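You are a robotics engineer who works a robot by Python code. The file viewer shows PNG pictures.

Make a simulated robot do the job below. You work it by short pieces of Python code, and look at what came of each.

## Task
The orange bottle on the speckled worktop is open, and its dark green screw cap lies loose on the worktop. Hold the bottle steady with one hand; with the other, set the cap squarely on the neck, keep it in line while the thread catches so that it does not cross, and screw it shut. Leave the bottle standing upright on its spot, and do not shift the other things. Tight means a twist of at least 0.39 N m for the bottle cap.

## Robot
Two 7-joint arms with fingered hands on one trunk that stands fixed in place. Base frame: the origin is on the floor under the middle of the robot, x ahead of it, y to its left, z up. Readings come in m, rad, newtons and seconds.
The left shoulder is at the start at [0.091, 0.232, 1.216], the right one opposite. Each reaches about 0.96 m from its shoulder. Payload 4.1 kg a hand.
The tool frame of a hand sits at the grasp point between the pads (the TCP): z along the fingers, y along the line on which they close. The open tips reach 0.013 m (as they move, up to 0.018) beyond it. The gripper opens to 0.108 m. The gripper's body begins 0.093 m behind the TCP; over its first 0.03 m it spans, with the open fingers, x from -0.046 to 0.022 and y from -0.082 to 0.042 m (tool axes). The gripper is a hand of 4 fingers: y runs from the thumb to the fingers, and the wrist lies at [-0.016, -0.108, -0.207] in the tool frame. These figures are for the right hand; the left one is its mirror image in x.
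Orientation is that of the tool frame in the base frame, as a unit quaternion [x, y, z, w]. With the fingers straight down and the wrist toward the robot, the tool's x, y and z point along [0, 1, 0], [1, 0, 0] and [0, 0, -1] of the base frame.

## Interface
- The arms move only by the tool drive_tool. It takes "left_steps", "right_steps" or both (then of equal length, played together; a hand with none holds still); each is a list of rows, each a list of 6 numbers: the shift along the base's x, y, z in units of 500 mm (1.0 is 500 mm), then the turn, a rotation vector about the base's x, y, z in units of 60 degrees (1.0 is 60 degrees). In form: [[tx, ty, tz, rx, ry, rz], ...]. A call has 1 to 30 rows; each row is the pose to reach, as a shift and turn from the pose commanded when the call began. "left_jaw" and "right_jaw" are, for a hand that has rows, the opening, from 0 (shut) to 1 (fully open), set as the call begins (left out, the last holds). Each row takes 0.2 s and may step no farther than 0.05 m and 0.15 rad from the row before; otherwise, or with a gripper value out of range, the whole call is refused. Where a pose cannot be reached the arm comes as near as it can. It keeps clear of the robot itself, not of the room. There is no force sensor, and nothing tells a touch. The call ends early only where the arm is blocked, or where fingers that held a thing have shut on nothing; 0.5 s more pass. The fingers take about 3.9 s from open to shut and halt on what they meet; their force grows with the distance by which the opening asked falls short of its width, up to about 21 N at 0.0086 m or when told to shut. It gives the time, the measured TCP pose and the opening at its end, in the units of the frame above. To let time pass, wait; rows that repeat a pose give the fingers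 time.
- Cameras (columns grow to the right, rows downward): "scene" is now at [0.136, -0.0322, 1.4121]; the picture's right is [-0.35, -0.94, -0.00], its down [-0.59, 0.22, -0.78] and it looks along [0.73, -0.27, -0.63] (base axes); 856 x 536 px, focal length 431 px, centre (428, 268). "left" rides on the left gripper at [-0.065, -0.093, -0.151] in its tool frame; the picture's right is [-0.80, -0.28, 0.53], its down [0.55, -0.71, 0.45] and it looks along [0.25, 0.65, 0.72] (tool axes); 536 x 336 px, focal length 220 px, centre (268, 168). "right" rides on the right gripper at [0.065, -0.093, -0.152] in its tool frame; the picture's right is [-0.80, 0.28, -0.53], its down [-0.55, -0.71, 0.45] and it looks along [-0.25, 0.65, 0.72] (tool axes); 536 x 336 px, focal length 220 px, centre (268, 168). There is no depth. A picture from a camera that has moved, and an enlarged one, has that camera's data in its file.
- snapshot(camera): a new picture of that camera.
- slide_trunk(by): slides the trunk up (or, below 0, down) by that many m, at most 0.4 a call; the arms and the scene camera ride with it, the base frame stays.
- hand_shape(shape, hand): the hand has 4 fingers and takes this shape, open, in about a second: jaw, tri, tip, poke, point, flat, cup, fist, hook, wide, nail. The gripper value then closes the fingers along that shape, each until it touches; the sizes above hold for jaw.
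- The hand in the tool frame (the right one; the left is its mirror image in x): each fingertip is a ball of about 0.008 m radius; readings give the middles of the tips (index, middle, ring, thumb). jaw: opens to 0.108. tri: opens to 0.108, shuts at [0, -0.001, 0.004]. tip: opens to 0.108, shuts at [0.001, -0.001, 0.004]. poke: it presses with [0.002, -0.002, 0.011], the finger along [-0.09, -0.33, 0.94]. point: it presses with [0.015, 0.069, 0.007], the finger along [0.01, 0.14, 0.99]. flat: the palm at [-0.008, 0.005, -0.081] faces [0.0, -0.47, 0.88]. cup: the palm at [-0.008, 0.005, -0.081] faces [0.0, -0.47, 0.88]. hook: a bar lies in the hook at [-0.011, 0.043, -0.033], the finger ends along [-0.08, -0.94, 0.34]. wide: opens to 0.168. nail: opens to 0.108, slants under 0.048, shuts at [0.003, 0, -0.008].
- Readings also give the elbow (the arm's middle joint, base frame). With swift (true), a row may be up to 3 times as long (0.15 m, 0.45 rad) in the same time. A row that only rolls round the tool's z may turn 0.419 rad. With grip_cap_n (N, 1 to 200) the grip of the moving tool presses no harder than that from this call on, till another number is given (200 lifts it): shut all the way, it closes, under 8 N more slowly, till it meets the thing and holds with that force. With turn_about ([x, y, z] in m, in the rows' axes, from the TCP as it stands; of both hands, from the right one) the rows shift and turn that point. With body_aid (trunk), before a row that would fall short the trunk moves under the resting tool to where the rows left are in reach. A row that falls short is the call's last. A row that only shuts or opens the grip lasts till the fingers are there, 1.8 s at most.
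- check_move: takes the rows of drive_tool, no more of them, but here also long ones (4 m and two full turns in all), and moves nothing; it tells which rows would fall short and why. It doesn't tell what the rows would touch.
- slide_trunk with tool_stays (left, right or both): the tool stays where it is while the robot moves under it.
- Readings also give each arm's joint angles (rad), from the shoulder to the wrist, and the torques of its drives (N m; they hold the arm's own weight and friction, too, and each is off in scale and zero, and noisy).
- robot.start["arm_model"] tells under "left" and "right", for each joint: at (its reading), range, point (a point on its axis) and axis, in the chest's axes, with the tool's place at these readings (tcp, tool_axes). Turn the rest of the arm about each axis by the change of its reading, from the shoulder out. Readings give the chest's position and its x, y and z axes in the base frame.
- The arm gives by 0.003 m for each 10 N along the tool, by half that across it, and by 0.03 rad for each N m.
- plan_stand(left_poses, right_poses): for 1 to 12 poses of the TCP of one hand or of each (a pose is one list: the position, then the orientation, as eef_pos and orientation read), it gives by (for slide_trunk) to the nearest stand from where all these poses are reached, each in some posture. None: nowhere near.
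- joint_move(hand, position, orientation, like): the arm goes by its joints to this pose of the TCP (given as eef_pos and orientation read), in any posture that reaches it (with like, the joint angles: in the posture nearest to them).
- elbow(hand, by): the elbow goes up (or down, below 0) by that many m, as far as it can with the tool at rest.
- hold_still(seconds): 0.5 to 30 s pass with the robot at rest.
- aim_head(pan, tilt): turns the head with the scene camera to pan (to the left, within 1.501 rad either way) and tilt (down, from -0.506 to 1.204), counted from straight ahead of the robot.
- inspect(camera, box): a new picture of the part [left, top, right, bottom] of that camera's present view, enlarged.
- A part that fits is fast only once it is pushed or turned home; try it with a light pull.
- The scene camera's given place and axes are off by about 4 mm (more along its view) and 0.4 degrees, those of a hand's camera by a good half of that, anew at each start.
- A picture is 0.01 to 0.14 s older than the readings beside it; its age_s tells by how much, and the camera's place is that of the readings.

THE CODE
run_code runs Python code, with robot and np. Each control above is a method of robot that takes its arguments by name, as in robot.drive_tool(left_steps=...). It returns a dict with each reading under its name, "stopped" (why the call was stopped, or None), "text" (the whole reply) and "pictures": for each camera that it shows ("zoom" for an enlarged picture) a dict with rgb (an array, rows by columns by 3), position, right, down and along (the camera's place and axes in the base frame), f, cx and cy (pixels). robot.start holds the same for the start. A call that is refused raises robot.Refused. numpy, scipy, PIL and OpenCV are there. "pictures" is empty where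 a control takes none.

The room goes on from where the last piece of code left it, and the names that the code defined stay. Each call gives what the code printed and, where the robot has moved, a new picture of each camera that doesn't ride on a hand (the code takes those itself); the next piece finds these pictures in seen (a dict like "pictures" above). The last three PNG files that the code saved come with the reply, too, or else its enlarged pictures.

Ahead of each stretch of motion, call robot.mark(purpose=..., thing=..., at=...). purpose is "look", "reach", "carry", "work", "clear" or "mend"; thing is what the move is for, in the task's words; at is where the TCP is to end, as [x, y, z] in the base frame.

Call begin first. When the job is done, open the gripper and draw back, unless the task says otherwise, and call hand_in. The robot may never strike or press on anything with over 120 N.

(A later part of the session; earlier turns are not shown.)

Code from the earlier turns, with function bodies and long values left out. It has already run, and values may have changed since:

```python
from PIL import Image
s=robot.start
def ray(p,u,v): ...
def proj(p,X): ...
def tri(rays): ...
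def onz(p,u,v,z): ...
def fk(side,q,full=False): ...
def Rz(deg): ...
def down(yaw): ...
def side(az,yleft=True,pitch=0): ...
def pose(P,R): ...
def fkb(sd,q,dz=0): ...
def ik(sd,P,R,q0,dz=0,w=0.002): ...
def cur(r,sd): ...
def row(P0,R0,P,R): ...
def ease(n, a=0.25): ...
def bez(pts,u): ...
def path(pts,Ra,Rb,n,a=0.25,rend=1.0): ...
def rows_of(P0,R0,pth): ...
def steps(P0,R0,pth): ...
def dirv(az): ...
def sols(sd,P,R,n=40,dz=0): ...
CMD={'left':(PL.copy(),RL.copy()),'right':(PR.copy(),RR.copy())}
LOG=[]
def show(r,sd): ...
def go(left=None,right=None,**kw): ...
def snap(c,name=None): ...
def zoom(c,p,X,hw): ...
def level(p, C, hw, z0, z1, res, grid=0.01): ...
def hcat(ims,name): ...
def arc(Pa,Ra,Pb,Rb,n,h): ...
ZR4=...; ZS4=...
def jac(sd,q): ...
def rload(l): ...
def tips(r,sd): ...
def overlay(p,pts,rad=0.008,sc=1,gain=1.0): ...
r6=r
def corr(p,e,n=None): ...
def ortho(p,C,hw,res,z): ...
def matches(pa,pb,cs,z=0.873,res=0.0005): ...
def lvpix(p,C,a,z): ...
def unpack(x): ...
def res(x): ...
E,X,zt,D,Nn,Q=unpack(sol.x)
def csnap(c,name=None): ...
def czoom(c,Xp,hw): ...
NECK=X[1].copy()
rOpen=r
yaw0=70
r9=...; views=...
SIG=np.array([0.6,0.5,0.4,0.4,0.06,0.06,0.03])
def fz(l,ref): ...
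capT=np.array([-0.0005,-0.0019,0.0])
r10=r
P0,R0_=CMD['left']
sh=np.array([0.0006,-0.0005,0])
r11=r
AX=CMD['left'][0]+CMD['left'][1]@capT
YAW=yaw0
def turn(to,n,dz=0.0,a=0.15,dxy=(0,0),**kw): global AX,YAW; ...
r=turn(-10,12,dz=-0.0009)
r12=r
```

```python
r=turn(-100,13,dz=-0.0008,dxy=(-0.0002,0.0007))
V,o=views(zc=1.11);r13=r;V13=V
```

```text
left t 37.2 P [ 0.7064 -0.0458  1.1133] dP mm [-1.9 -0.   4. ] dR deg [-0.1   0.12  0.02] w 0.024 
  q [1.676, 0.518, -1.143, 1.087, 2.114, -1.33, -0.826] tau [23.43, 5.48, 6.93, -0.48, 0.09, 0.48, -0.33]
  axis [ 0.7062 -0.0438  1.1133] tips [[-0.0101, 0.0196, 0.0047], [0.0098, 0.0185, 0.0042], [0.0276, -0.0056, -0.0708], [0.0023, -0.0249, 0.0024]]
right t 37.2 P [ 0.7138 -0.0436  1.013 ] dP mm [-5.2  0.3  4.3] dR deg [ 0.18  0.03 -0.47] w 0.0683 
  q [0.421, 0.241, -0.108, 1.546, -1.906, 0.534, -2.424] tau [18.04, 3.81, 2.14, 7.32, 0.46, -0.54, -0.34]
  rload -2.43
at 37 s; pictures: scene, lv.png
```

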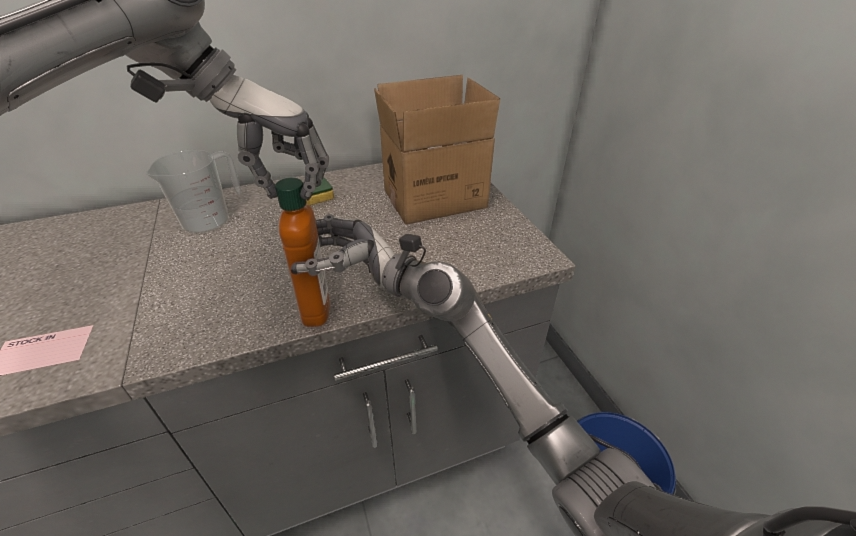

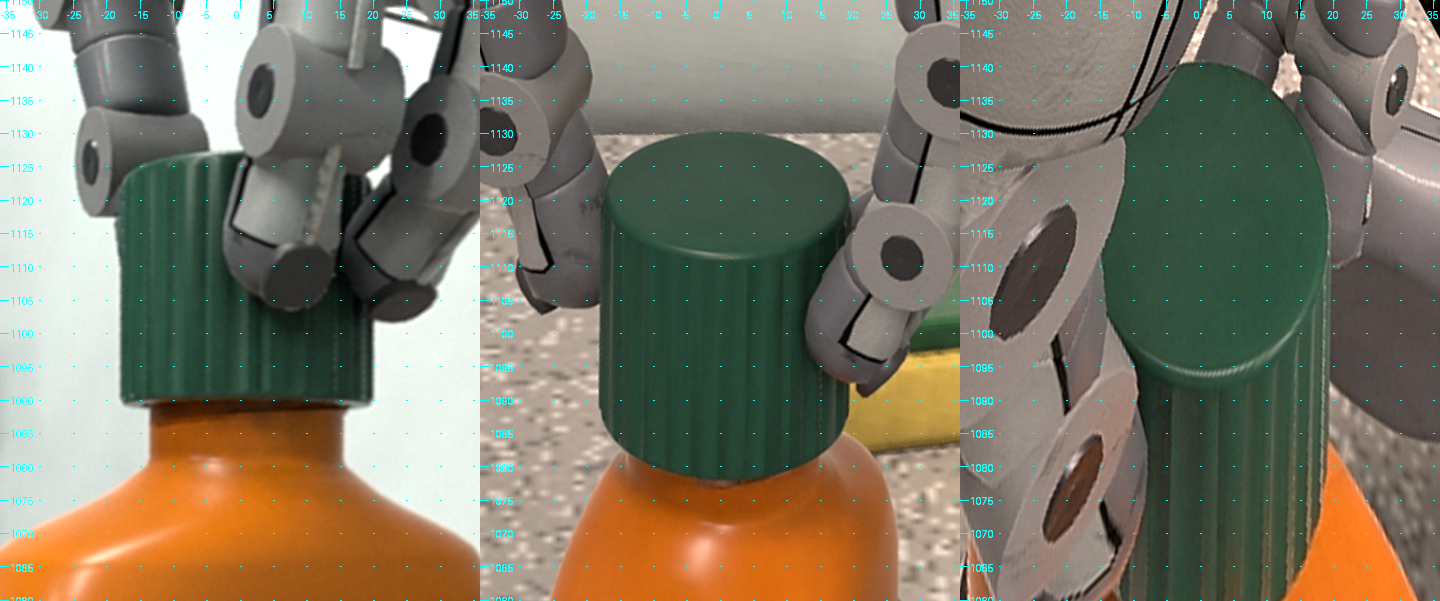

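```python
def back(to,n,dz=0.0,dxy=(0,0)):
    global AX,YAW
    d=np.array([dxy[0],dxy[1],dz])
    def mk(n,a):
        p=[CMD['left']]
        for u in ease(n,a):
            R=down(YAW+(to-YAW)*u);p.append((AX+d*u-R@capT,R))
        return p
    try: r=go(left=mk(n,0.3),left_jaw=0.5)
    except robot.Refused as ex:
        print('refused',ex); r=go(left=mk(int(np.ceil(abs(to-YAW)/8.5/0.88)),0.12),left_jaw=0.5)
    AX=AX+d;YAW=to
    P,R=cur(r,'left');print('  axis',(P+R@capT).round(4),'tips',r['left_fingertips'])
    return r
r=back(70,12)
r14=r;V,o=views('lv0',zc=1.11)
if not r['stopped']:
    r=go(left=[CMD['left']],left_jaw=0.0);print(r['left_fingertips']);r15=r
    V,o=views(zc=1.11)
```

```text
left t 41.5 P [ 0.7059 -0.0403  1.1108] dP mm [-2.4  1.6  1.5] dR deg [ 0.23 -0.04  0.08] w 0.0537 
  q [2.037, 0.234, -1.775, 1.131, 1.758, -1.766, 2.372] tau [24.5, 10.42, 5.32, -6.24, -1.43, -0.28, -0.4]
  axis [ 0.7057 -0.0423  1.1108] tips [[-0.0092, 0.0338, 0.0044], [0.0106, 0.0342, 0.0051], [0.0271, -0.0071, -0.0602], [0.0036, -0.0347, 0.0032]]
left t 43.4 P [ 0.7055 -0.0402  1.1108] dP mm [-2.8  1.7  1.5] dR deg [ 0.34 -0.06 -0.04] w 0.0276 
  q [2.037, 0.234, -1.775, 1.131, 1.758, -1.766, 2.372] tau [24.69, 11.87, 5.66, -6.9, -1.59, -0.1, -0.31]
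[[-0.0101, 0.0209, 0.0042], [0.0091, 0.019, 0.0036], [0.0275, -0.0081, -0.065], [0.0022, -0.0252, 0.0026]]
at 43 s; pictures: scene, lv0.png, lv.png
```

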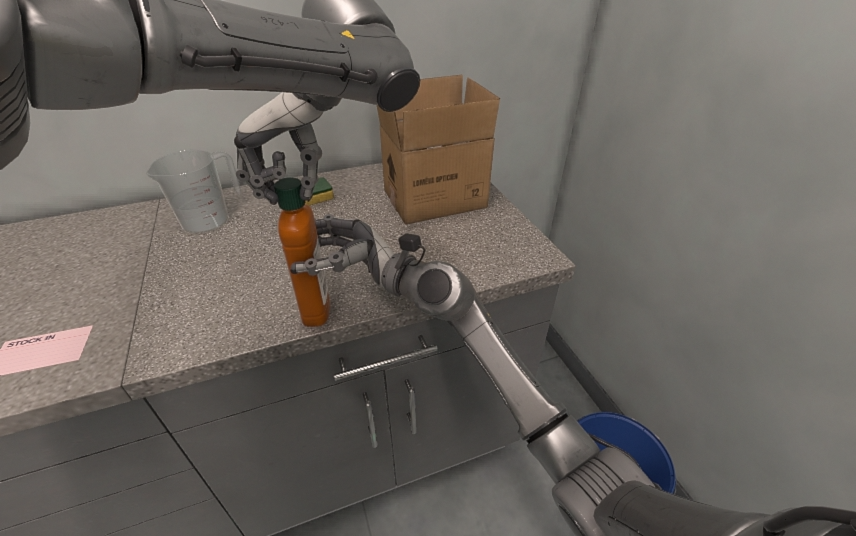

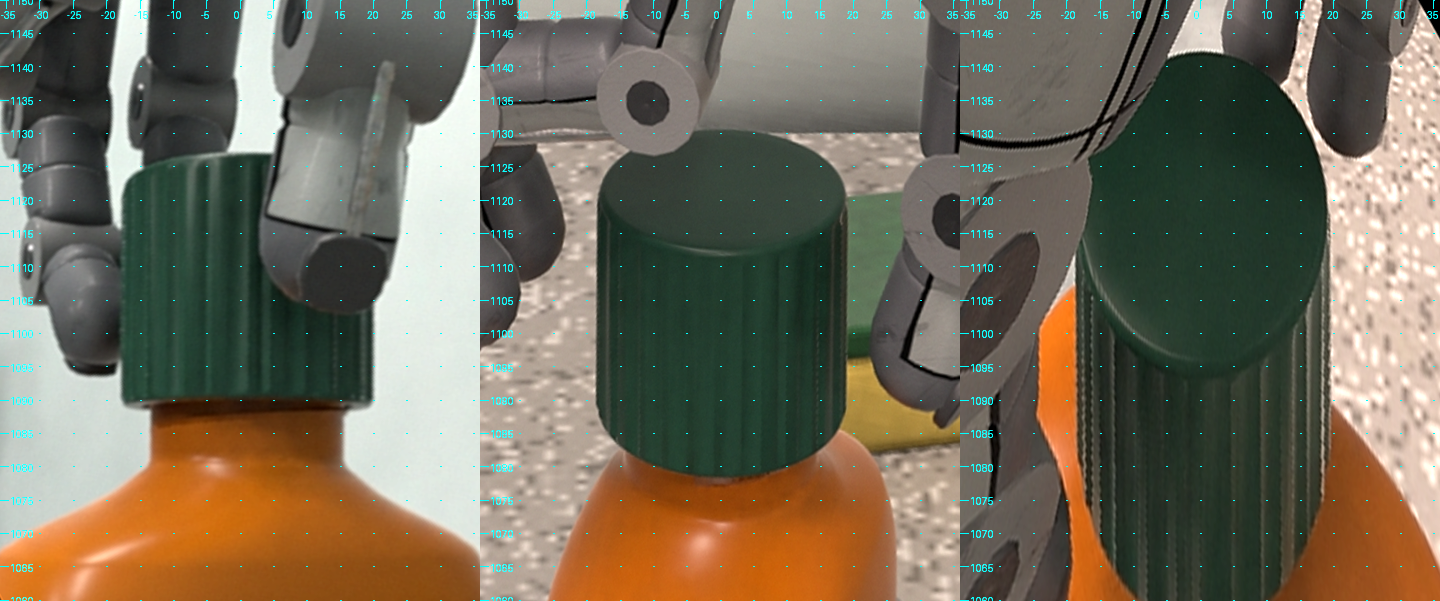

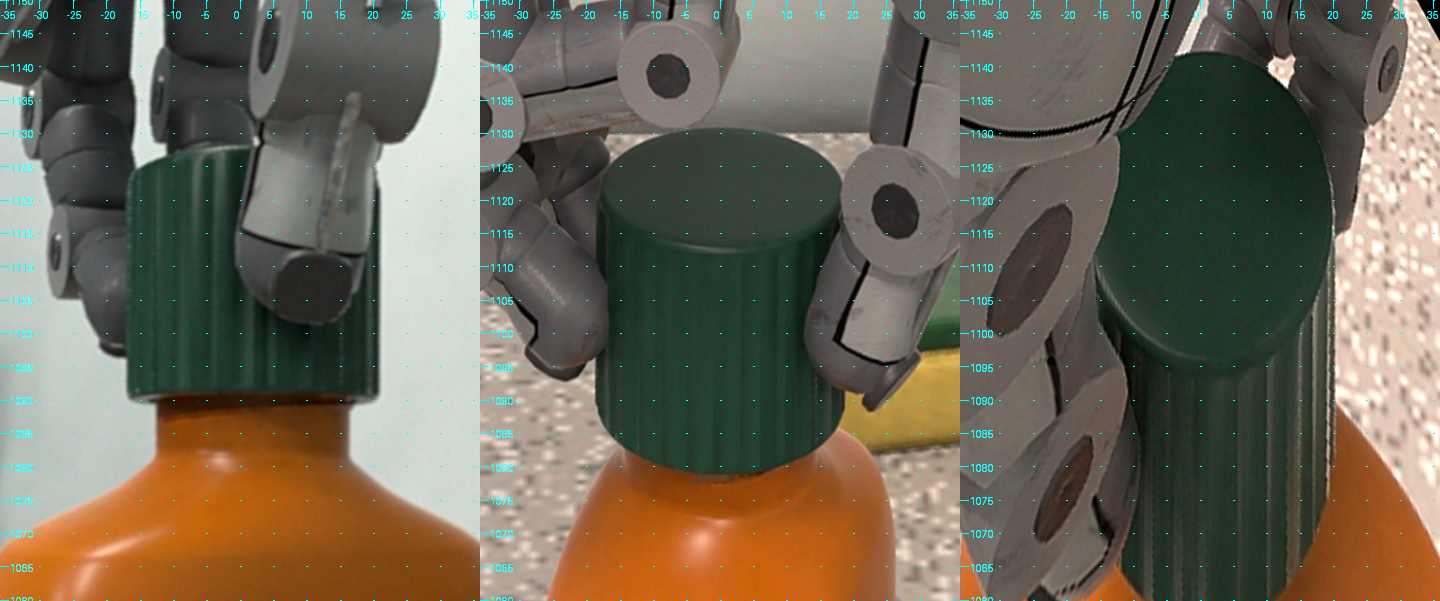

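```python
def greg(sd,q):
    T,A,P,Xa=fkb(sd,q);up=np.array([0,0,1.]);M=np.zeros((7,11))
    for i in range(7):
        m=lambda v:Xa[i]@np.cross(v,up)
        M[i,0]=m(P[3]-P[i]) if i<3 else 0;M[i,1]=m(P[5]-P[i]) if i<5 else 0;M[i,2]=m(A[:,0]);M[i,3]=m(A[:,1]);M[i,4+i]=1
    return M
FREE=[s,LOG[0],LOG[3],r6,rOpen,r9,r10,r14]
def fitg():
    global TH
    M=np.vstack([greg('left',l['left_joint angles'])/SIG[:,None] for l in FREE]);y=np.concatenate([np.array(l['left_joint torques'])/SIG for l in FREE])
    pr=np.diag(1/np.array([100,100,5,5,1,1,.6,.6,.15,.15,.15]))
    TH=np.linalg.lstsq(np.vstack([M,pr]),np.r_[y,np.zeros(11)],rcond=None)[0]
    print(TH.round(2),'rms',((M@TH-y).reshape(-1,7)*SIG).std(0).round(2))
SIG=np.array([0.6,0.5,0.4,0.4,0.08,0.06,0.035]);fitg()
def wrench(l):
    q=l['left_joint angles'];d=np.array(l['left_joint torques'])-greg('left',q)@TH;J=jac('left',q)
    A=np.vstack([J/SIG[:,None],np.diag(1/np.array([6,6,10,.15,.15,1.5]))])
    w=np.linalg.lstsq(A,np.r_[d/SIG,np.zeros(6)],rcond=None)[0]
    return w.round(2),round(float(np.sqrt(np.linalg.inv(A.T@A)[5,5])),2)
for l in(r9,r10,r11,r12,r13,r14,r15):print(wrench(l))
PITCH=0.0056
r=turn(-25,10,dz=-PITCH*95/360,a=0.2,dxy=(0.0008,0));print(wrench(r));r16=r
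if not r['stopped'] and abs(wrench(r)[0][5])<0.2:
    r=turn(-100,9,dz=-PITCH*75/360,a=0.2,dxy=(0,0.0005));print(wrench(r));r17=r
V,o=views(zc=1.11)
```

```text
[31.73 23.03 -0.07  0.81  0.57 -0.63  0.19 -1.14  0.53  0.27 -0.41] rms [0.22 0.28 0.19 0.22 0.06 0.06 0.03]
(array([ 0.17, -0.25, -0.19, -0.01,  0.03, -0.01]), 0.09)
(array([-0.15,  0.67,  0.16, -0.09,  0.09, -0.02]), 0.09)
(array([ 1.34, -0.58, -7.02, -0.04,  0.06,  0.02]), 0.09)
(array([ 0.34, -1.41, -6.  , -0.08, -0.03, -0.04]), 0.07)
(array([-1.34, -1.19, -5.54, -0.02, -0.01,  0.05]), 0.09)
(array([ 0.16, -0.06,  0.16,  0.03,  0.01, -0.02]), 0.09)
(array([ 1.52, -0.01,  0.9 , -0.14,  0.11,  0.04]), 0.09)
left t 45.9 P [ 0.7101 -0.0418  1.1086] dP mm [-0.7  2.4  0.8] dR deg [0.   0.   0.09] w 0.0274 
  q [1.932, 0.693, -1.705, 1.695, 1.377, -0.878, 1.131] tau [25.52, 5.76, 9.64, -5.67, -1.26, 1.06, -0.23]
  axis [ 0.7082 -0.0415  1.1086] tips [[-0.0087, 0.0211, 0.0039], [0.0099, 0.0178, 0.0032], [0.0266, -0.0055, -0.0709], [0.0022, -0.0252, 0.0026]]
right t 45.9 P [ 0.7143 -0.0441  1.0129] dP mm [-4.7 -0.2  4.2] dR deg [ 0.24  0.08 -0.4 ] w 0.0683 
  q [0.421, 0.243, -0.108, 1.546, -1.906, 0.536, -2.423] tau [17.87, 3.06, 1.79, 7.81, 0.29, -0.06, -0.43]
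  rload -4.51
(array([ 0.91, -2.27,  0.41,  0.06,  0.02,  0.1 ]), 0.07)
left t 48.2 P [ 0.7085 -0.0445  1.1078] dP mm [-0.6  0.8  1.1] dR deg [-0.31  0.37 -0.1 ] w 0.0261 
  q [1.672, 0.517, -1.154, 1.08, 2.124, -1.323, -0.838] tau [28.41, 5.9, 8.2, -0.42, 0.62, 0.32, -0.2]
  axis [ 0.7083 -0.0425  1.1078] tips [[-0.0087, 0.0211, 0.0039], [0.0097, 0.0187, 0.0044], [0.0266, -0.0055, -0.0709], [0.0009, -0.024, 0.0036]]
right t 48.2 P [ 0.7135 -0.0435  1.013 ] dP mm [-5.5  0.4  4.3] dR deg [ 0.2  -0.26 -0.29] w 0.0677 
  q [0.419, 0.241, -0.11, 1.548, -1.904, 0.532, -2.426] tau [17.95, 2.98, 2.89, 6.92, 0.28, -0.67, -0.3]
  rload -2.6
(array([-3.68, -0.7 ,  0.5 ,  0.1 , -0.01,  0.01]), 0.09)
at 48 s; pictures: scene, lv.png
```

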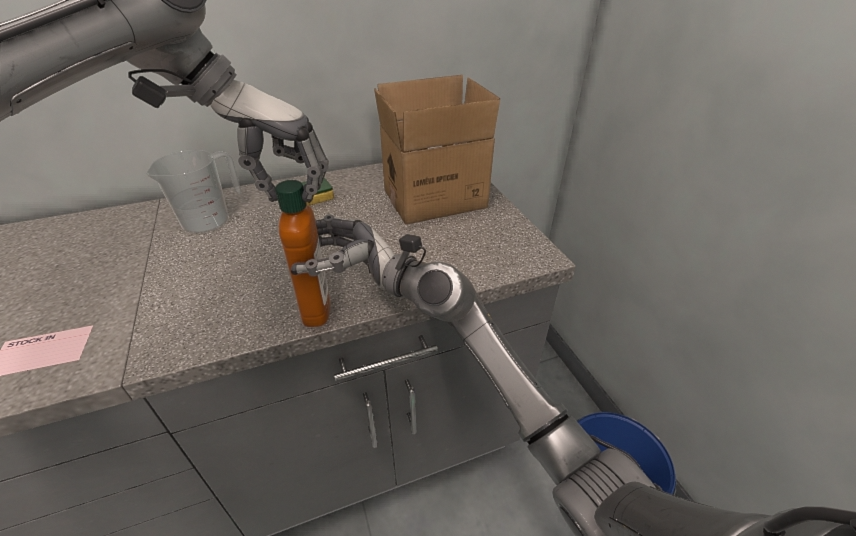

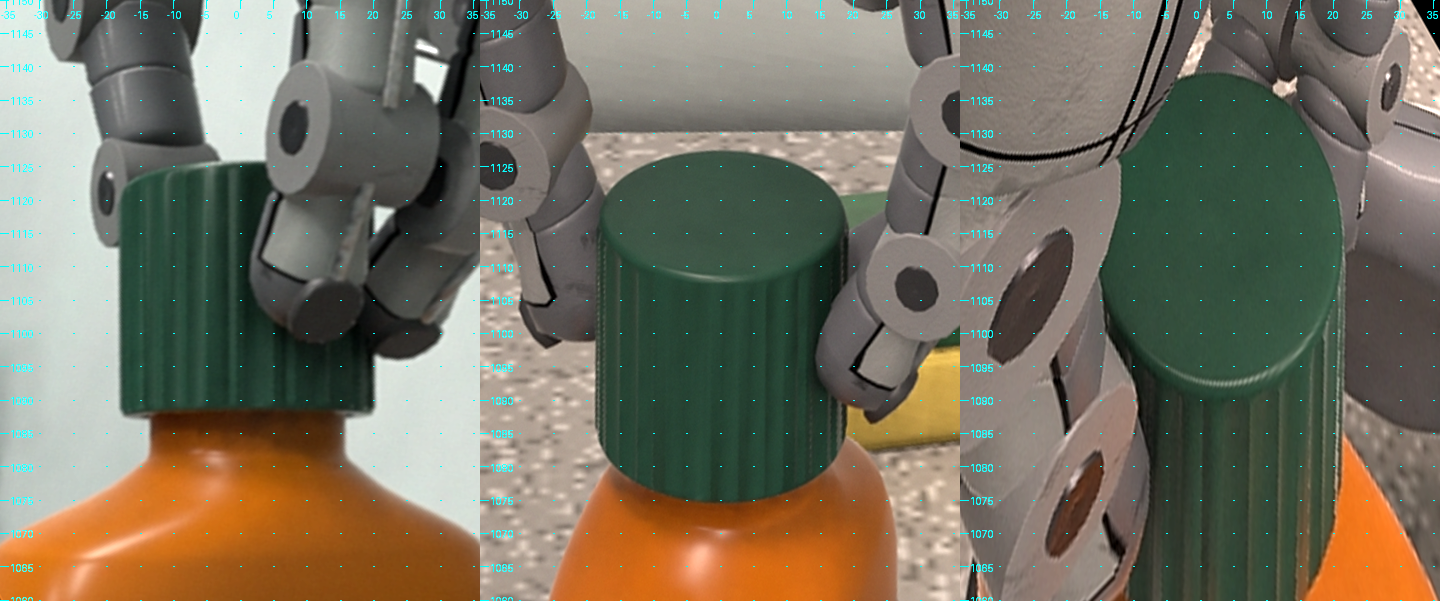

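```python
capT=np.array([-0.0011,-0.0018,0.0])
r=back(70,12,dz=0.0005,dxy=(0.0003,-0.0006));r18=r;FREE.append(r);fitg()
if not r['stopped']:
    r=go(left=[CMD['left']],left_jaw=0.0);print(r['left_fingertips'],wrench(r));r19=r
    r=turn(-15,9,dz=-PITCH*85/360,a=0.2,dxy=(-0.0004,0));print(wrench(r));r20=r
    V,o=views('lv0',zc=1.11)
    if not r['stopped'] and abs(wrench(r)[0][5])<0.2:
        r=turn(-100,9,dz=-PITCH*85/360,a=0.2,dxy=(0.0003,0.0008));print(wrench(r));r21=r
        V,o=views(zc=1.11)
```

```text
left t 52.3 P [ 0.7071 -0.0417  1.1096] dP mm [-1.7  0.1  2.4] dR deg [0.27 0.19 0.19] w 0.0538 
  q [2.068, 0.213, -1.838, 1.107, 1.82, -1.73, 2.353] tau [24.75, 11.0, 4.7, -6.88, -1.42, -0.34, -0.37]
  axis [ 0.7075 -0.0438  1.1096] tips [[-0.0092, 0.0348, 0.0034], [0.0092, 0.0341, 0.004], [0.0271, -0.0076, -0.0601], [0.0029, -0.0352, 0.0031]]
[31.27 23.33 -0.08  0.82  0.59 -0.64  0.11 -1.17  0.55  0.25 -0.42] rms [0.23 0.25 0.19 0.22 0.06 0.06 0.03]
left t 54.2 P [ 0.7069 -0.0417  1.1095] dP mm [-1.9  0.1  2.3] dR deg [0.38 0.17 0.08] w 0.0281 
  q [2.068, 0.213, -1.838, 1.108, 1.819, -1.73, 2.351] tau [24.52, 11.78, 5.17, -6.87, -1.4, -0.19, -0.34]
[[-0.0099, 0.0201, 0.0046], [0.0091, 0.0204, 0.0039], [0.0277, -0.0073, -0.0654], [0.001, -0.0234, 0.0028]] (array([ 0.41, -0.13,  0.62, -0.11,  0.07,  0.04]), 0.09)
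left t 56.5 P [ 0.7103 -0.042   1.1075] dP mm [-0.5  1.3  1.7] dR deg [-0.16  0.02  0.05] w 0.0269 
  q [1.983, 0.663, -1.773, 1.702, 1.349, -0.925, 1.351] tau [22.28, 7.77, 7.48, -6.45, -1.21, 0.45, -0.3]
  axis [ 0.7083 -0.0426  1.1075] tips [[-0.0099, 0.0201, 0.0046], [0.0091, 0.0204, 0.0039], [0.0266, -0.0053, -0.0709], [0.0023, -0.0252, 0.0031]]
right t 56.5 P [ 0.7144 -0.0436  1.0127] dP mm [-4.6  0.3  4. ] dR deg [ 0.18  0.03 -0.47] w 0.0654 
  q [0.422, 0.243, -0.11, 1.543, -1.902, 0.532, -2.426] tau [17.95, 3.41, 2.31, 7.98, 0.58, -0.04, -0.32]
  rload -3.61
(array([ 3.49, -0.21, -2.56, -0.1 ,  0.04,  0.02]), 0.07)
left t 59.0 P [ 0.7086 -0.0439  1.1062] dP mm [-1.3  1.2  1.7] dR deg [-0.33  0.14 -0.1 ] w 0.0269 
  q [1.682, 0.522, -1.182, 1.08, 2.147, -1.309, -0.85] tau [27.38, 7.14, 7.86, -1.64, -0.15, 0.68, -0.38]
  axis [ 0.7078 -0.0419  1.1062] tips [[-0.0099, 0.0201, 0.0046], [0.0091, 0.0204, 0.0039], [0.0266, -0.0053, -0.0709], [0.0012, -0.0238, 0.0026]]
right t 59.0 P [ 0.7144 -0.0436  1.0125] dP mm [-4.6  0.3  3.8] dR deg [ 0.18  0.03 -0.47] w 0.0657 
  q [0.421, 0.243, -0.11, 1.546, -1.906, 0.534, -2.423] tau [17.8, 3.72, 2.04, 7.21, 0.56, -0.22, -0.36]
  rload -3.11
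(array([-0.12, -0.18, -0.55,  0.06, -0.01, -0.01]), 0.09)
at 59 s; pictures: scene, lv0.png, lv.png
```

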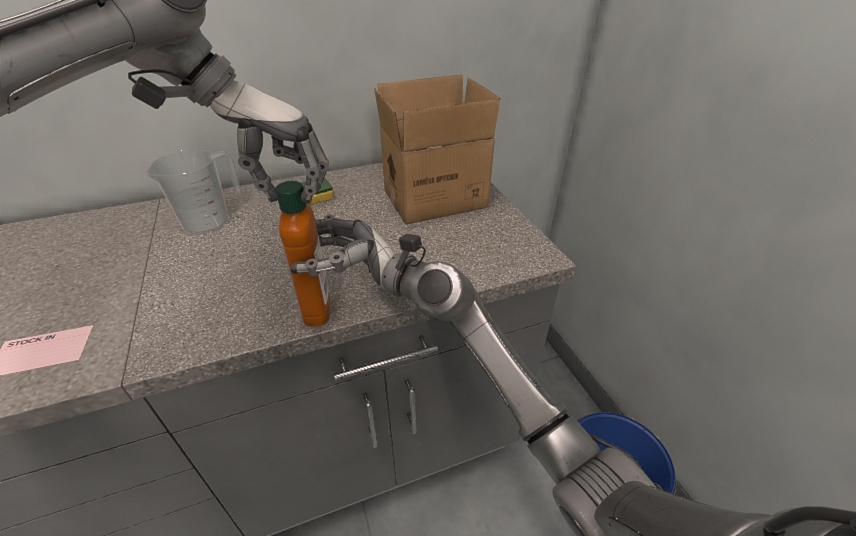

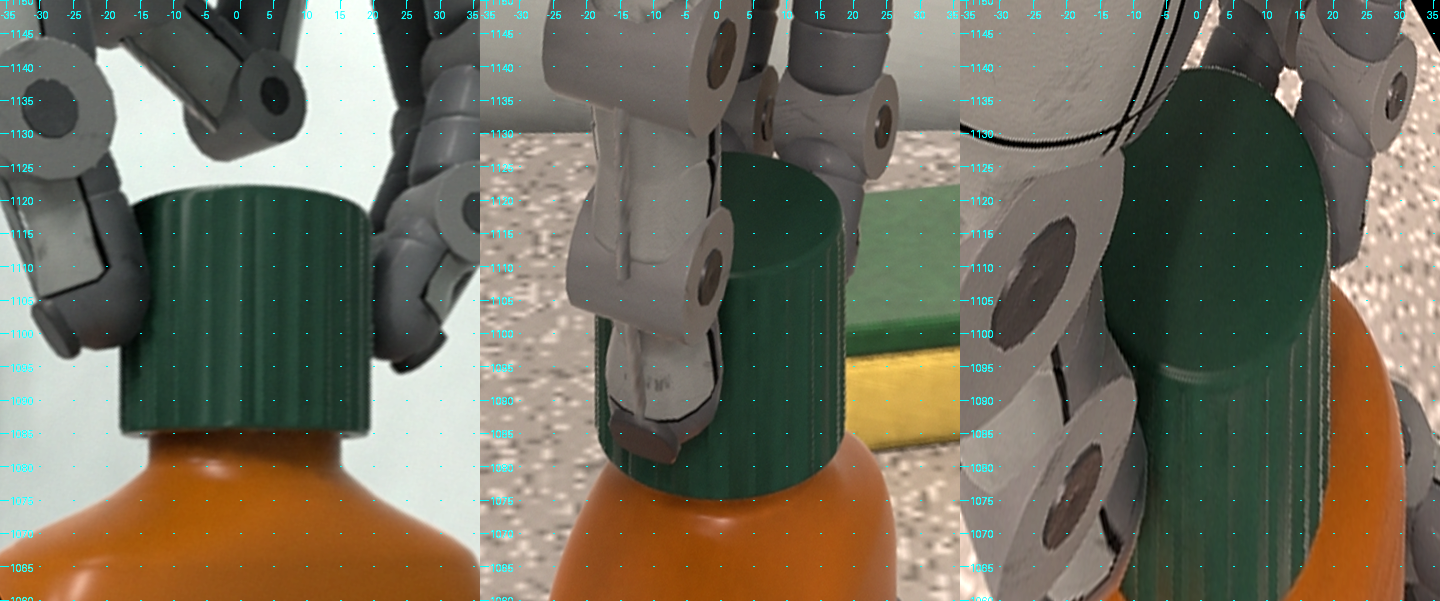

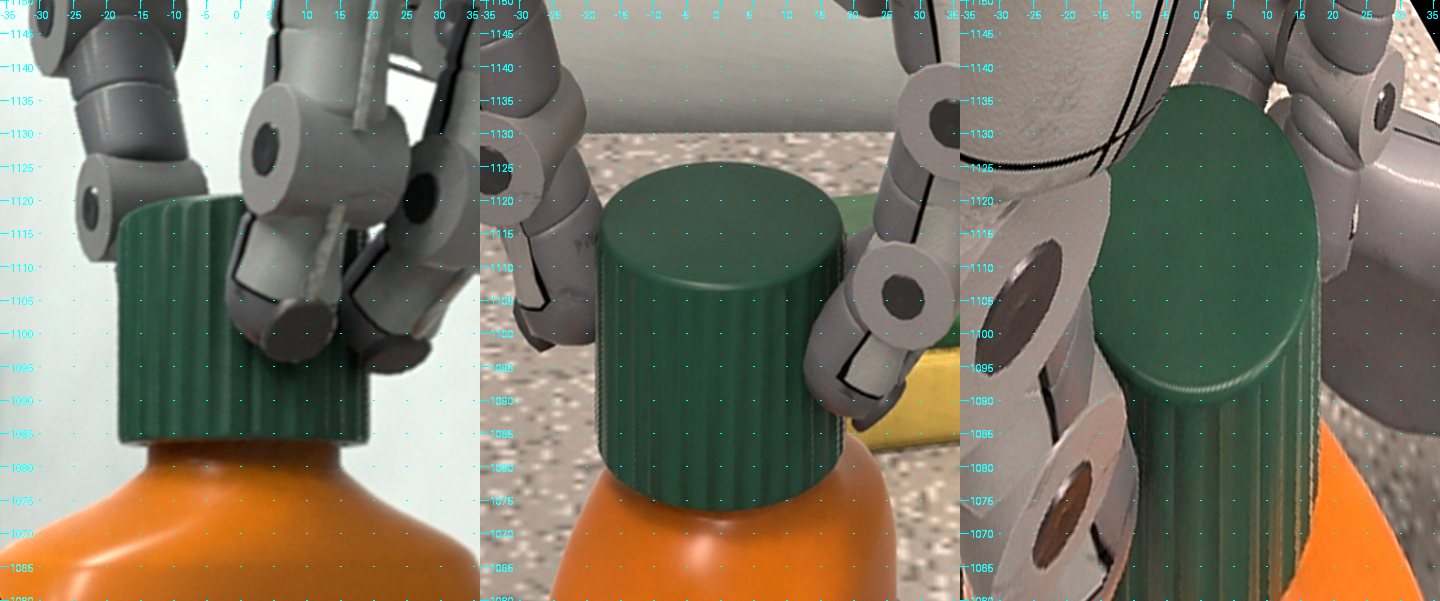

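```python
print(r['right_fingertips'])
Rn=snap('right');Ln=snap('left','L')
ZR=corr(robot.inspect(camera='right',box=[100,136,420,336])['pictures']['zoom'],E[2])
ZS=czoom('scene',[*NECK[:2],0.99],135)
hcat([level(corr(ZR4,E[2]),NECK,0.06,0.82,1.13,0.00033)[0],level(ZR,NECK,0.06,0.82,1.13,0.00033)[0],level(corr(ZS4,E[0]),NECK,0.06,0.82,1.13,0.00033)[0],level(ZS,NECK,0.06,0.82,1.13,0.00033)[0]],'lv')
```

```text
[[0.009, 0.0349, 0.0042], [-0.0096, 0.0349, 0.0036], [-0.0265, 0.0349, 0.0002], [-0.0062, -0.05, 0.0029]]
at 59 s; pictures: L.png, lv.png
```

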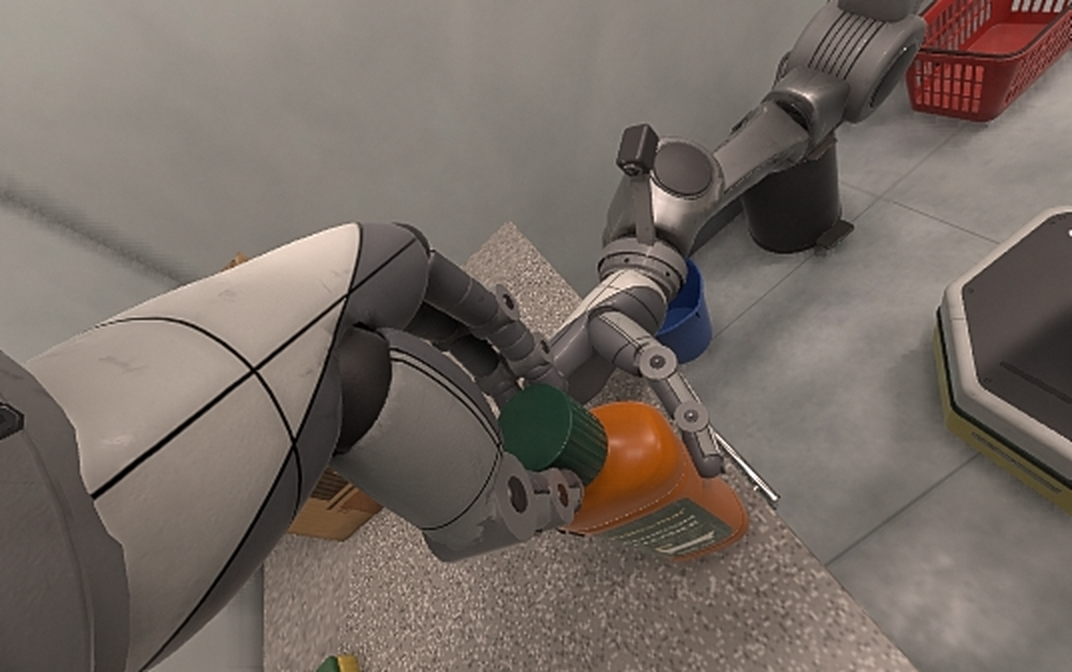

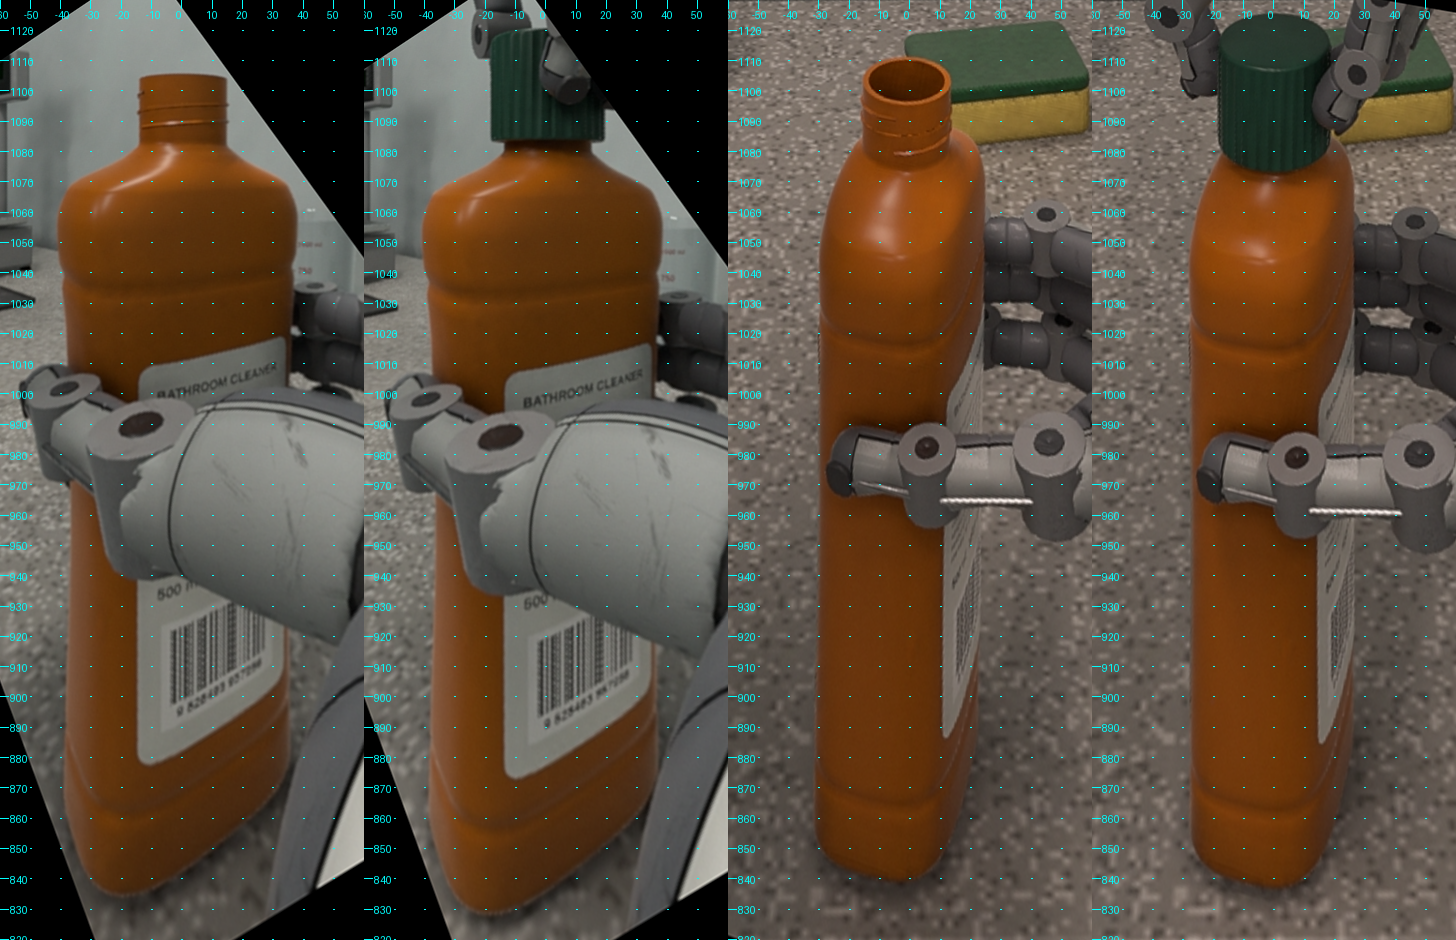

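```python
def capview(): return corr(robot.inspect(camera='left',box=[215,178,343,258])['pictures']['zoom'],E[1])
def botview(): return corr(robot.inspect(camera='right',box=[100,136,420,336])['pictures']['zoom'],E[2])
r=back(70,12,dz=0.0,dxy=(0.0002,-0.0006));r22=r;FREE.append(r);fitg()
HIST=[]
if not r['stopped']:
    r=go(left=[CMD['left']],left_jaw=0.0);print(r['left_fingertips'],wrench(r));HIST.append((YAW,r,capview(),botview()))
    for to,n,dxy in[(10,8,(-0.0006,0)),(-30,6,(0,0)),(-65,5,(0.0002,0.0003)),(-100,5,(0.0002,0.0003))]:
        r=turn(to,n,dz=-PITCH*(YAW-to)/360,a=0.2,dxy=dxy);print(to,wrench(r));HIST.append((YAW,r,capview(),botview()))
        if r['stopped'] or abs(wrench(r)[0][5])>0.16:break
    V,o=views(zc=1.11)
    hcat([Image.fromarray(np.clip(h[2]['rgb']*1.7,0,255).astype(np.uint8)) for h in HIST[-2:]],'cv')
    hcat([Image.fromarray(h[3]['rgb']) for h in HIST[-2:]],'bv')
```

```text
left t 63.1 P [ 0.7083 -0.041   1.1073] dP mm [-0.6  0.6  2.8] dR deg [ 0.11 -0.02  0.19] w 0.0538 
  q [2.087, 0.206, -1.885, 1.114, 1.857, -1.693, 2.353] tau [23.52, 10.79, 4.19, -7.13, -1.39, -0.31, -0.4]
  axis [ 0.7087 -0.0431  1.1073] tips [[-0.0089, 0.0347, 0.0035], [0.0095, 0.0348, 0.0047], [0.0266, -0.0065, -0.0601], [0.0036, -0.0355, 0.0036]]
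[30.8  23.5  -0.08  0.83  0.57 -0.65  0.06 -1.19  0.56  0.25 -0.42] rms [0.35 0.25 0.2  0.22 0.06 0.06 0.03]
left t 65.0 P [ 0.708  -0.0408  1.1071] dP mm [-0.9  0.8  2.6] dR deg [ 0.09 -0.13 -0.15] w 0.0278 
  q [2.087, 0.206, -1.885, 1.115, 1.857, -1.693, 2.351] tau [23.96, 11.49, 4.72, -7.06, -1.49, 0.12, -0.32]
[[-0.0108, 0.0204, 0.004], [0.0092, 0.0185, 0.0046], [0.0272, -0.0074, -0.0661], [0.0019, -0.0255, 0.0024]] (array([ 1.59, -0.77, -0.42, -0.08,  0.04,  0.  ]), 0.09)
left t 67.1 P [ 0.7094 -0.0398  1.1064] dP mm [-0.9  2.5  2.8] dR deg [-0.01  0.16  0.14] w 0.0257 
  q [2.089, 0.546, -1.881, 1.656, 1.429, -1.11, 1.77] tau [22.68, 8.24, 7.48, -6.22, -1.19, 0.39, -0.3]
  axis [ 0.7078 -0.0412  1.1064] tips [[-0.0085, 0.0199, 0.004], [0.0086, 0.0186, 0.0032], [0.0273, -0.0047, -0.0708], [0.0019, -0.0255, 0.0024]]
right t 67.1 P [ 0.7155 -0.0435  1.0114] dP mm [-3.5  0.4  2.7] dR deg [ 0.24  0.08 -0.4 ] w 0.0661 
  q [0.421, 0.244, -0.112, 1.545, -1.904, 0.534, -2.423] tau [17.45, 3.4, 2.08, 8.42, 0.3, -0.3, -0.32]
  rload -3.71
10 (array([ 0.83, -0.84, -0.98, -0.05, -0.02,  0.  ]), 0.08)
left t 68.8 P [ 0.7096 -0.0426  1.1044] dP mm [-1.2  1.1  1.4] dR deg [ 0.11 -0.2  -0.1 ] w 0.0251 
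  q [1.991, 0.693, -1.81, 1.693, 1.452, -0.742, 1.042] tau [22.47, 5.6, 8.1, -5.07, -0.76, 0.62, -0.42]
  axis [ 0.7075 -0.0426  1.1044] tips [[-0.0102, 0.0199, 0.0044], [0.0098, 0.0188, 0.0048], [0.0273, -0.0047, -0.0708], [0.0019, -0.0255, 0.0024]]
right t 68.8 P [ 0.7152 -0.0433  1.0115] dP mm [-3.8  0.6  2.8] dR deg [ 0.24  0.08 -0.4 ] w 0.066 
  q [0.421, 0.244, -0.112, 1.545, -1.902, 0.532, -2.424] tau [18.56, 2.77, 2.2, 7.75, 0.45, -0.34, -0.39]
  rload -3.09
-30 (array([-0.45, -0.52, -2.48,  0.06, -0.01, -0.01]), 0.07)
left t 70.3 P [ 0.7097 -0.0415  1.1056] dP mm [-1.   3.1  3.2] dR deg [-0.17 -0.27 -0.18] w 0.0248 
  q [1.805, 0.698, -1.501, 1.492, 1.908, -0.822, -0.014] tau [24.3, 6.02, 8.35, -4.4, -0.76, 0.77, -0.37]
  axis [ 0.7079 -0.0403  1.1056] tips [[-0.0102, 0.0199, 0.0044], [0.0089, 0.0193, 0.004], [0.0273, -0.0047, -0.0708], [0.0019, -0.0255, 0.0024]]
right t 70.3 P [ 0.7154 -0.0442  1.0113] dP mm [-3.6 -0.3  2.6] dR deg [ 0.16 -0.08 -0.35] w 0.0662 
  q [0.421, 0.244, -0.112, 1.545, -1.902, 0.532, -2.426] tau [18.39, 3.38, 2.67, 7.95, 0.62, -0.27, -0.44]
  rload -2.75
-65 (array([ 0.24, -0.04, -2.38,  0.05,  0.04,  0.03]), 0.09)
left t 71.9 P [ 0.7084 -0.0441  1.1034] dP mm [-1.5  1.   1.5] dR deg [-0.33  0.14  0.13] w 0.0255 
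  q [1.688, 0.524, -1.203, 1.084, 2.161, -1.292, -0.852] tau [24.97, 6.26, 7.76, -1.43, 0.22, 0.32, -0.35]
  axis [ 0.7076 -0.0421  1.1034] tips [[-0.0102, 0.0199, 0.0044], [0.0089, 0.0193, 0.004], [0.0273, -0.0047, -0.0708], [0.0019, -0.0255, 0.0024]]
right t 71.9 P [ 0.7151 -0.0441  1.0113] dP mm [-3.9 -0.2  2.6] dR deg [ 0.11 -0.01 -0.4 ] w 0.0657 
  q [0.421, 0.244, -0.112, 1.546, -1.904, 0.532, -2.421] tau [18.01, 3.82, 2.79, 7.46, 0.45, -0.42, -0.33]
  rload -2.84
-100 (array([-1.76, -0.11, -2.71, -0.04,  0.04, -0.05]), 0.09)
at 72 s; pictures: scene, lv.png, cv.png, bv.png
```

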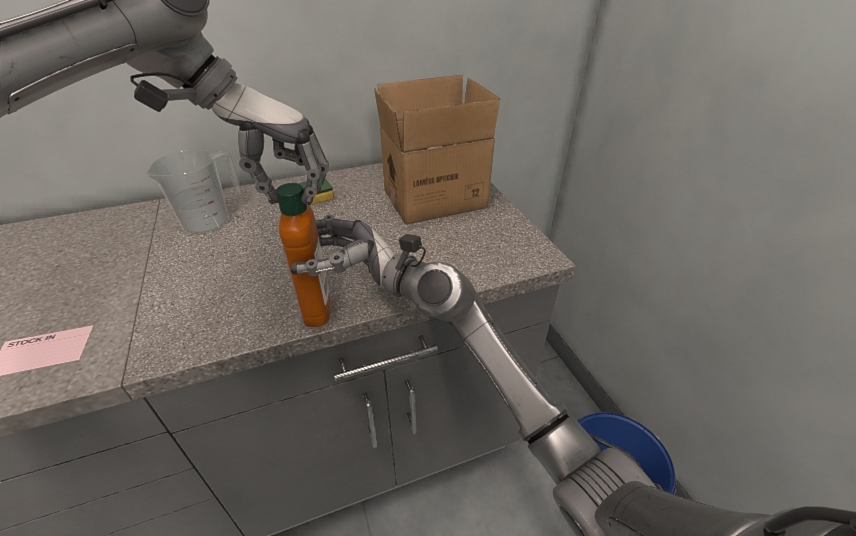

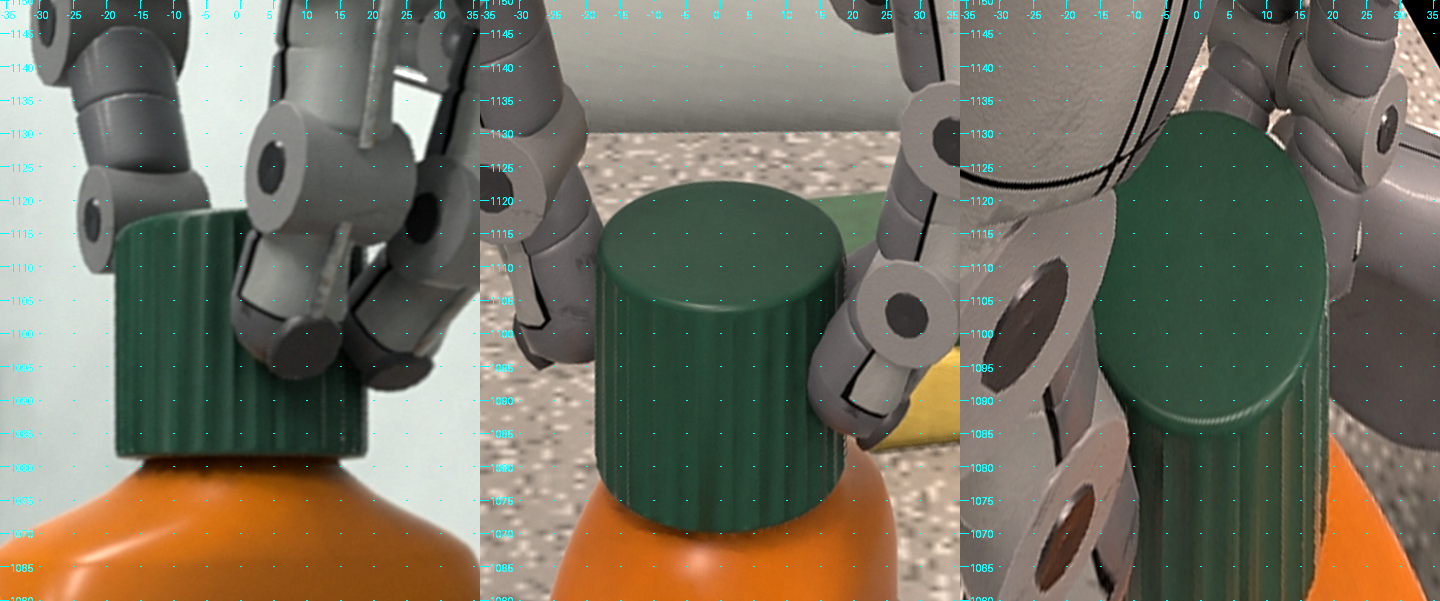

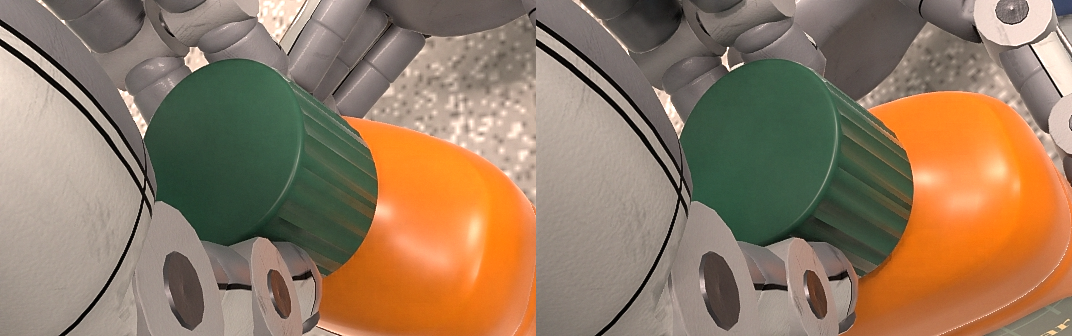

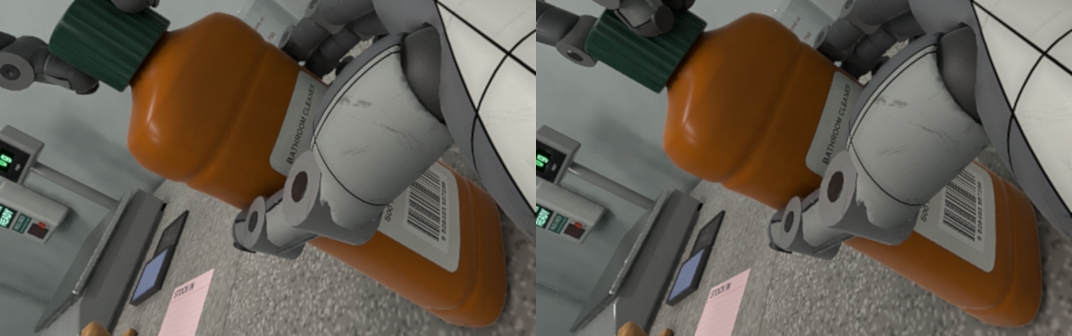

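```python
r=back(50,11,dz=-0.0003,dxy=(0.0,-0.0008));r23=r;FREE.append(r);fitg()
HIST=[]
def tstep(d,n,dz=None):
    global r
    r=turn(YAW-d,n,dz=-PITCH*d/360 if dz is None else dz,a=0.2);print('yaw',YAW,wrench(r));HIST.append((YAW,r,capview(),botview()));return r
def cmpv(idx=(0,-1)):
    hcat([Image.fromarray(np.clip(HIST[i][2]['rgb']*1.7,0,255).astype(np.uint8)) for i in idx],'cv')
    hcat([Image.fromarray(HIST[i][3]['rgb']) for i in idx],'bv')
if not r['stopped']:
    r=go(left=[CMD['left']],left_jaw=0.0);print(r['left_fingertips'],wrench(r));HIST.append((YAW,r,capview(),botview()))
    for d,n in[(30,5),(22,4),(22,4),(22,4)]:
        tstep(d,n)
        if r['stopped'] or abs(wrench(r)[0][5])>0.14:break
    V,o=views(zc=1.11);cmpv()
```

```text
left t 75.8 P [ 0.7081 -0.0417  1.1039] dP mm [-1.3  0.1  2.3] dR deg [-0.04 -0.11  0.01] w 0.0542 
  q [2.15, 0.311, -1.948, 1.363, 1.765, -1.443, 2.185] tau [23.81, 10.24, 4.83, -7.61, -1.3, -0.18, -0.43]
  axis [ 0.7078 -0.0438  1.1039] tips [[-0.0094, 0.0351, 0.0046], [0.0088, 0.0342, 0.0043], [0.0266, -0.0068, -0.06], [0.003, -0.0353, 0.0033]]
[ 3.047e+01  2.368e+01 -8.000e-02  8.300e-01  6.000e-01 -6.800e-01
  1.000e-02 -1.210e+00  5.700e-01  2.500e-01 -4.300e-01] rms [0.34 0.26 0.2  0.23 0.06 0.05 0.03]
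left t 77.7 P [ 0.708  -0.0417  1.1034] dP mm [-1.4  0.1  1.8] dR deg [ 0.    0.   -0.24] w 0.0307 
  q [2.15, 0.311, -1.95, 1.363, 1.765, -1.442, 2.183] tau [23.95, 10.86, 5.23, -7.39, -1.4, 0.0, -0.33]
[[-0.011, 0.021, 0.004], [0.0105, 0.0196, 0.0031], [0.027, -0.007, -0.0658], [0.0021, -0.0249, 0.0029]] (array([ 0.54, -0.54,  0.39, -0.05,  0.01,  0.01]), 0.09)
left t 79.2 P [ 0.7085 -0.0409  1.1032] dP mm [-1.9  1.4  2.1] dR deg [0.   0.   0.62] w 0.0287 
  q [2.138, 0.478, -1.937, 1.604, 1.527, -1.166, 1.904] tau [22.98, 10.26, 6.42, -7.48, -1.43, 0.01, -0.5]
  axis [ 0.7072 -0.0426  1.1032] tips [[-0.0089, 0.0215, 0.0041], [0.0105, 0.0196, 0.0031], [0.0273, -0.0052, -0.0705], [0.0023, -0.0232, 0.0027]]
right t 79.2 P [ 0.7158 -0.0438  1.0112] dP mm [-3.2  0.1  2.5] dR deg [ 0.32  0.25 -0.58] w 0.0661 
  q [0.421, 0.241, -0.11, 1.548, -1.918, 0.531, -2.409] tau [16.79, 3.89, 2.96, 7.96, 0.4, -0.31, -0.32]
  rload -3.36
yaw 20 (array([ 1.32,  0.97,  0.5 , -0.09,  0.05, -0.21]), 0.08)
at 79 s; pictures: scene, lv.png, cv.png, bv.png
```

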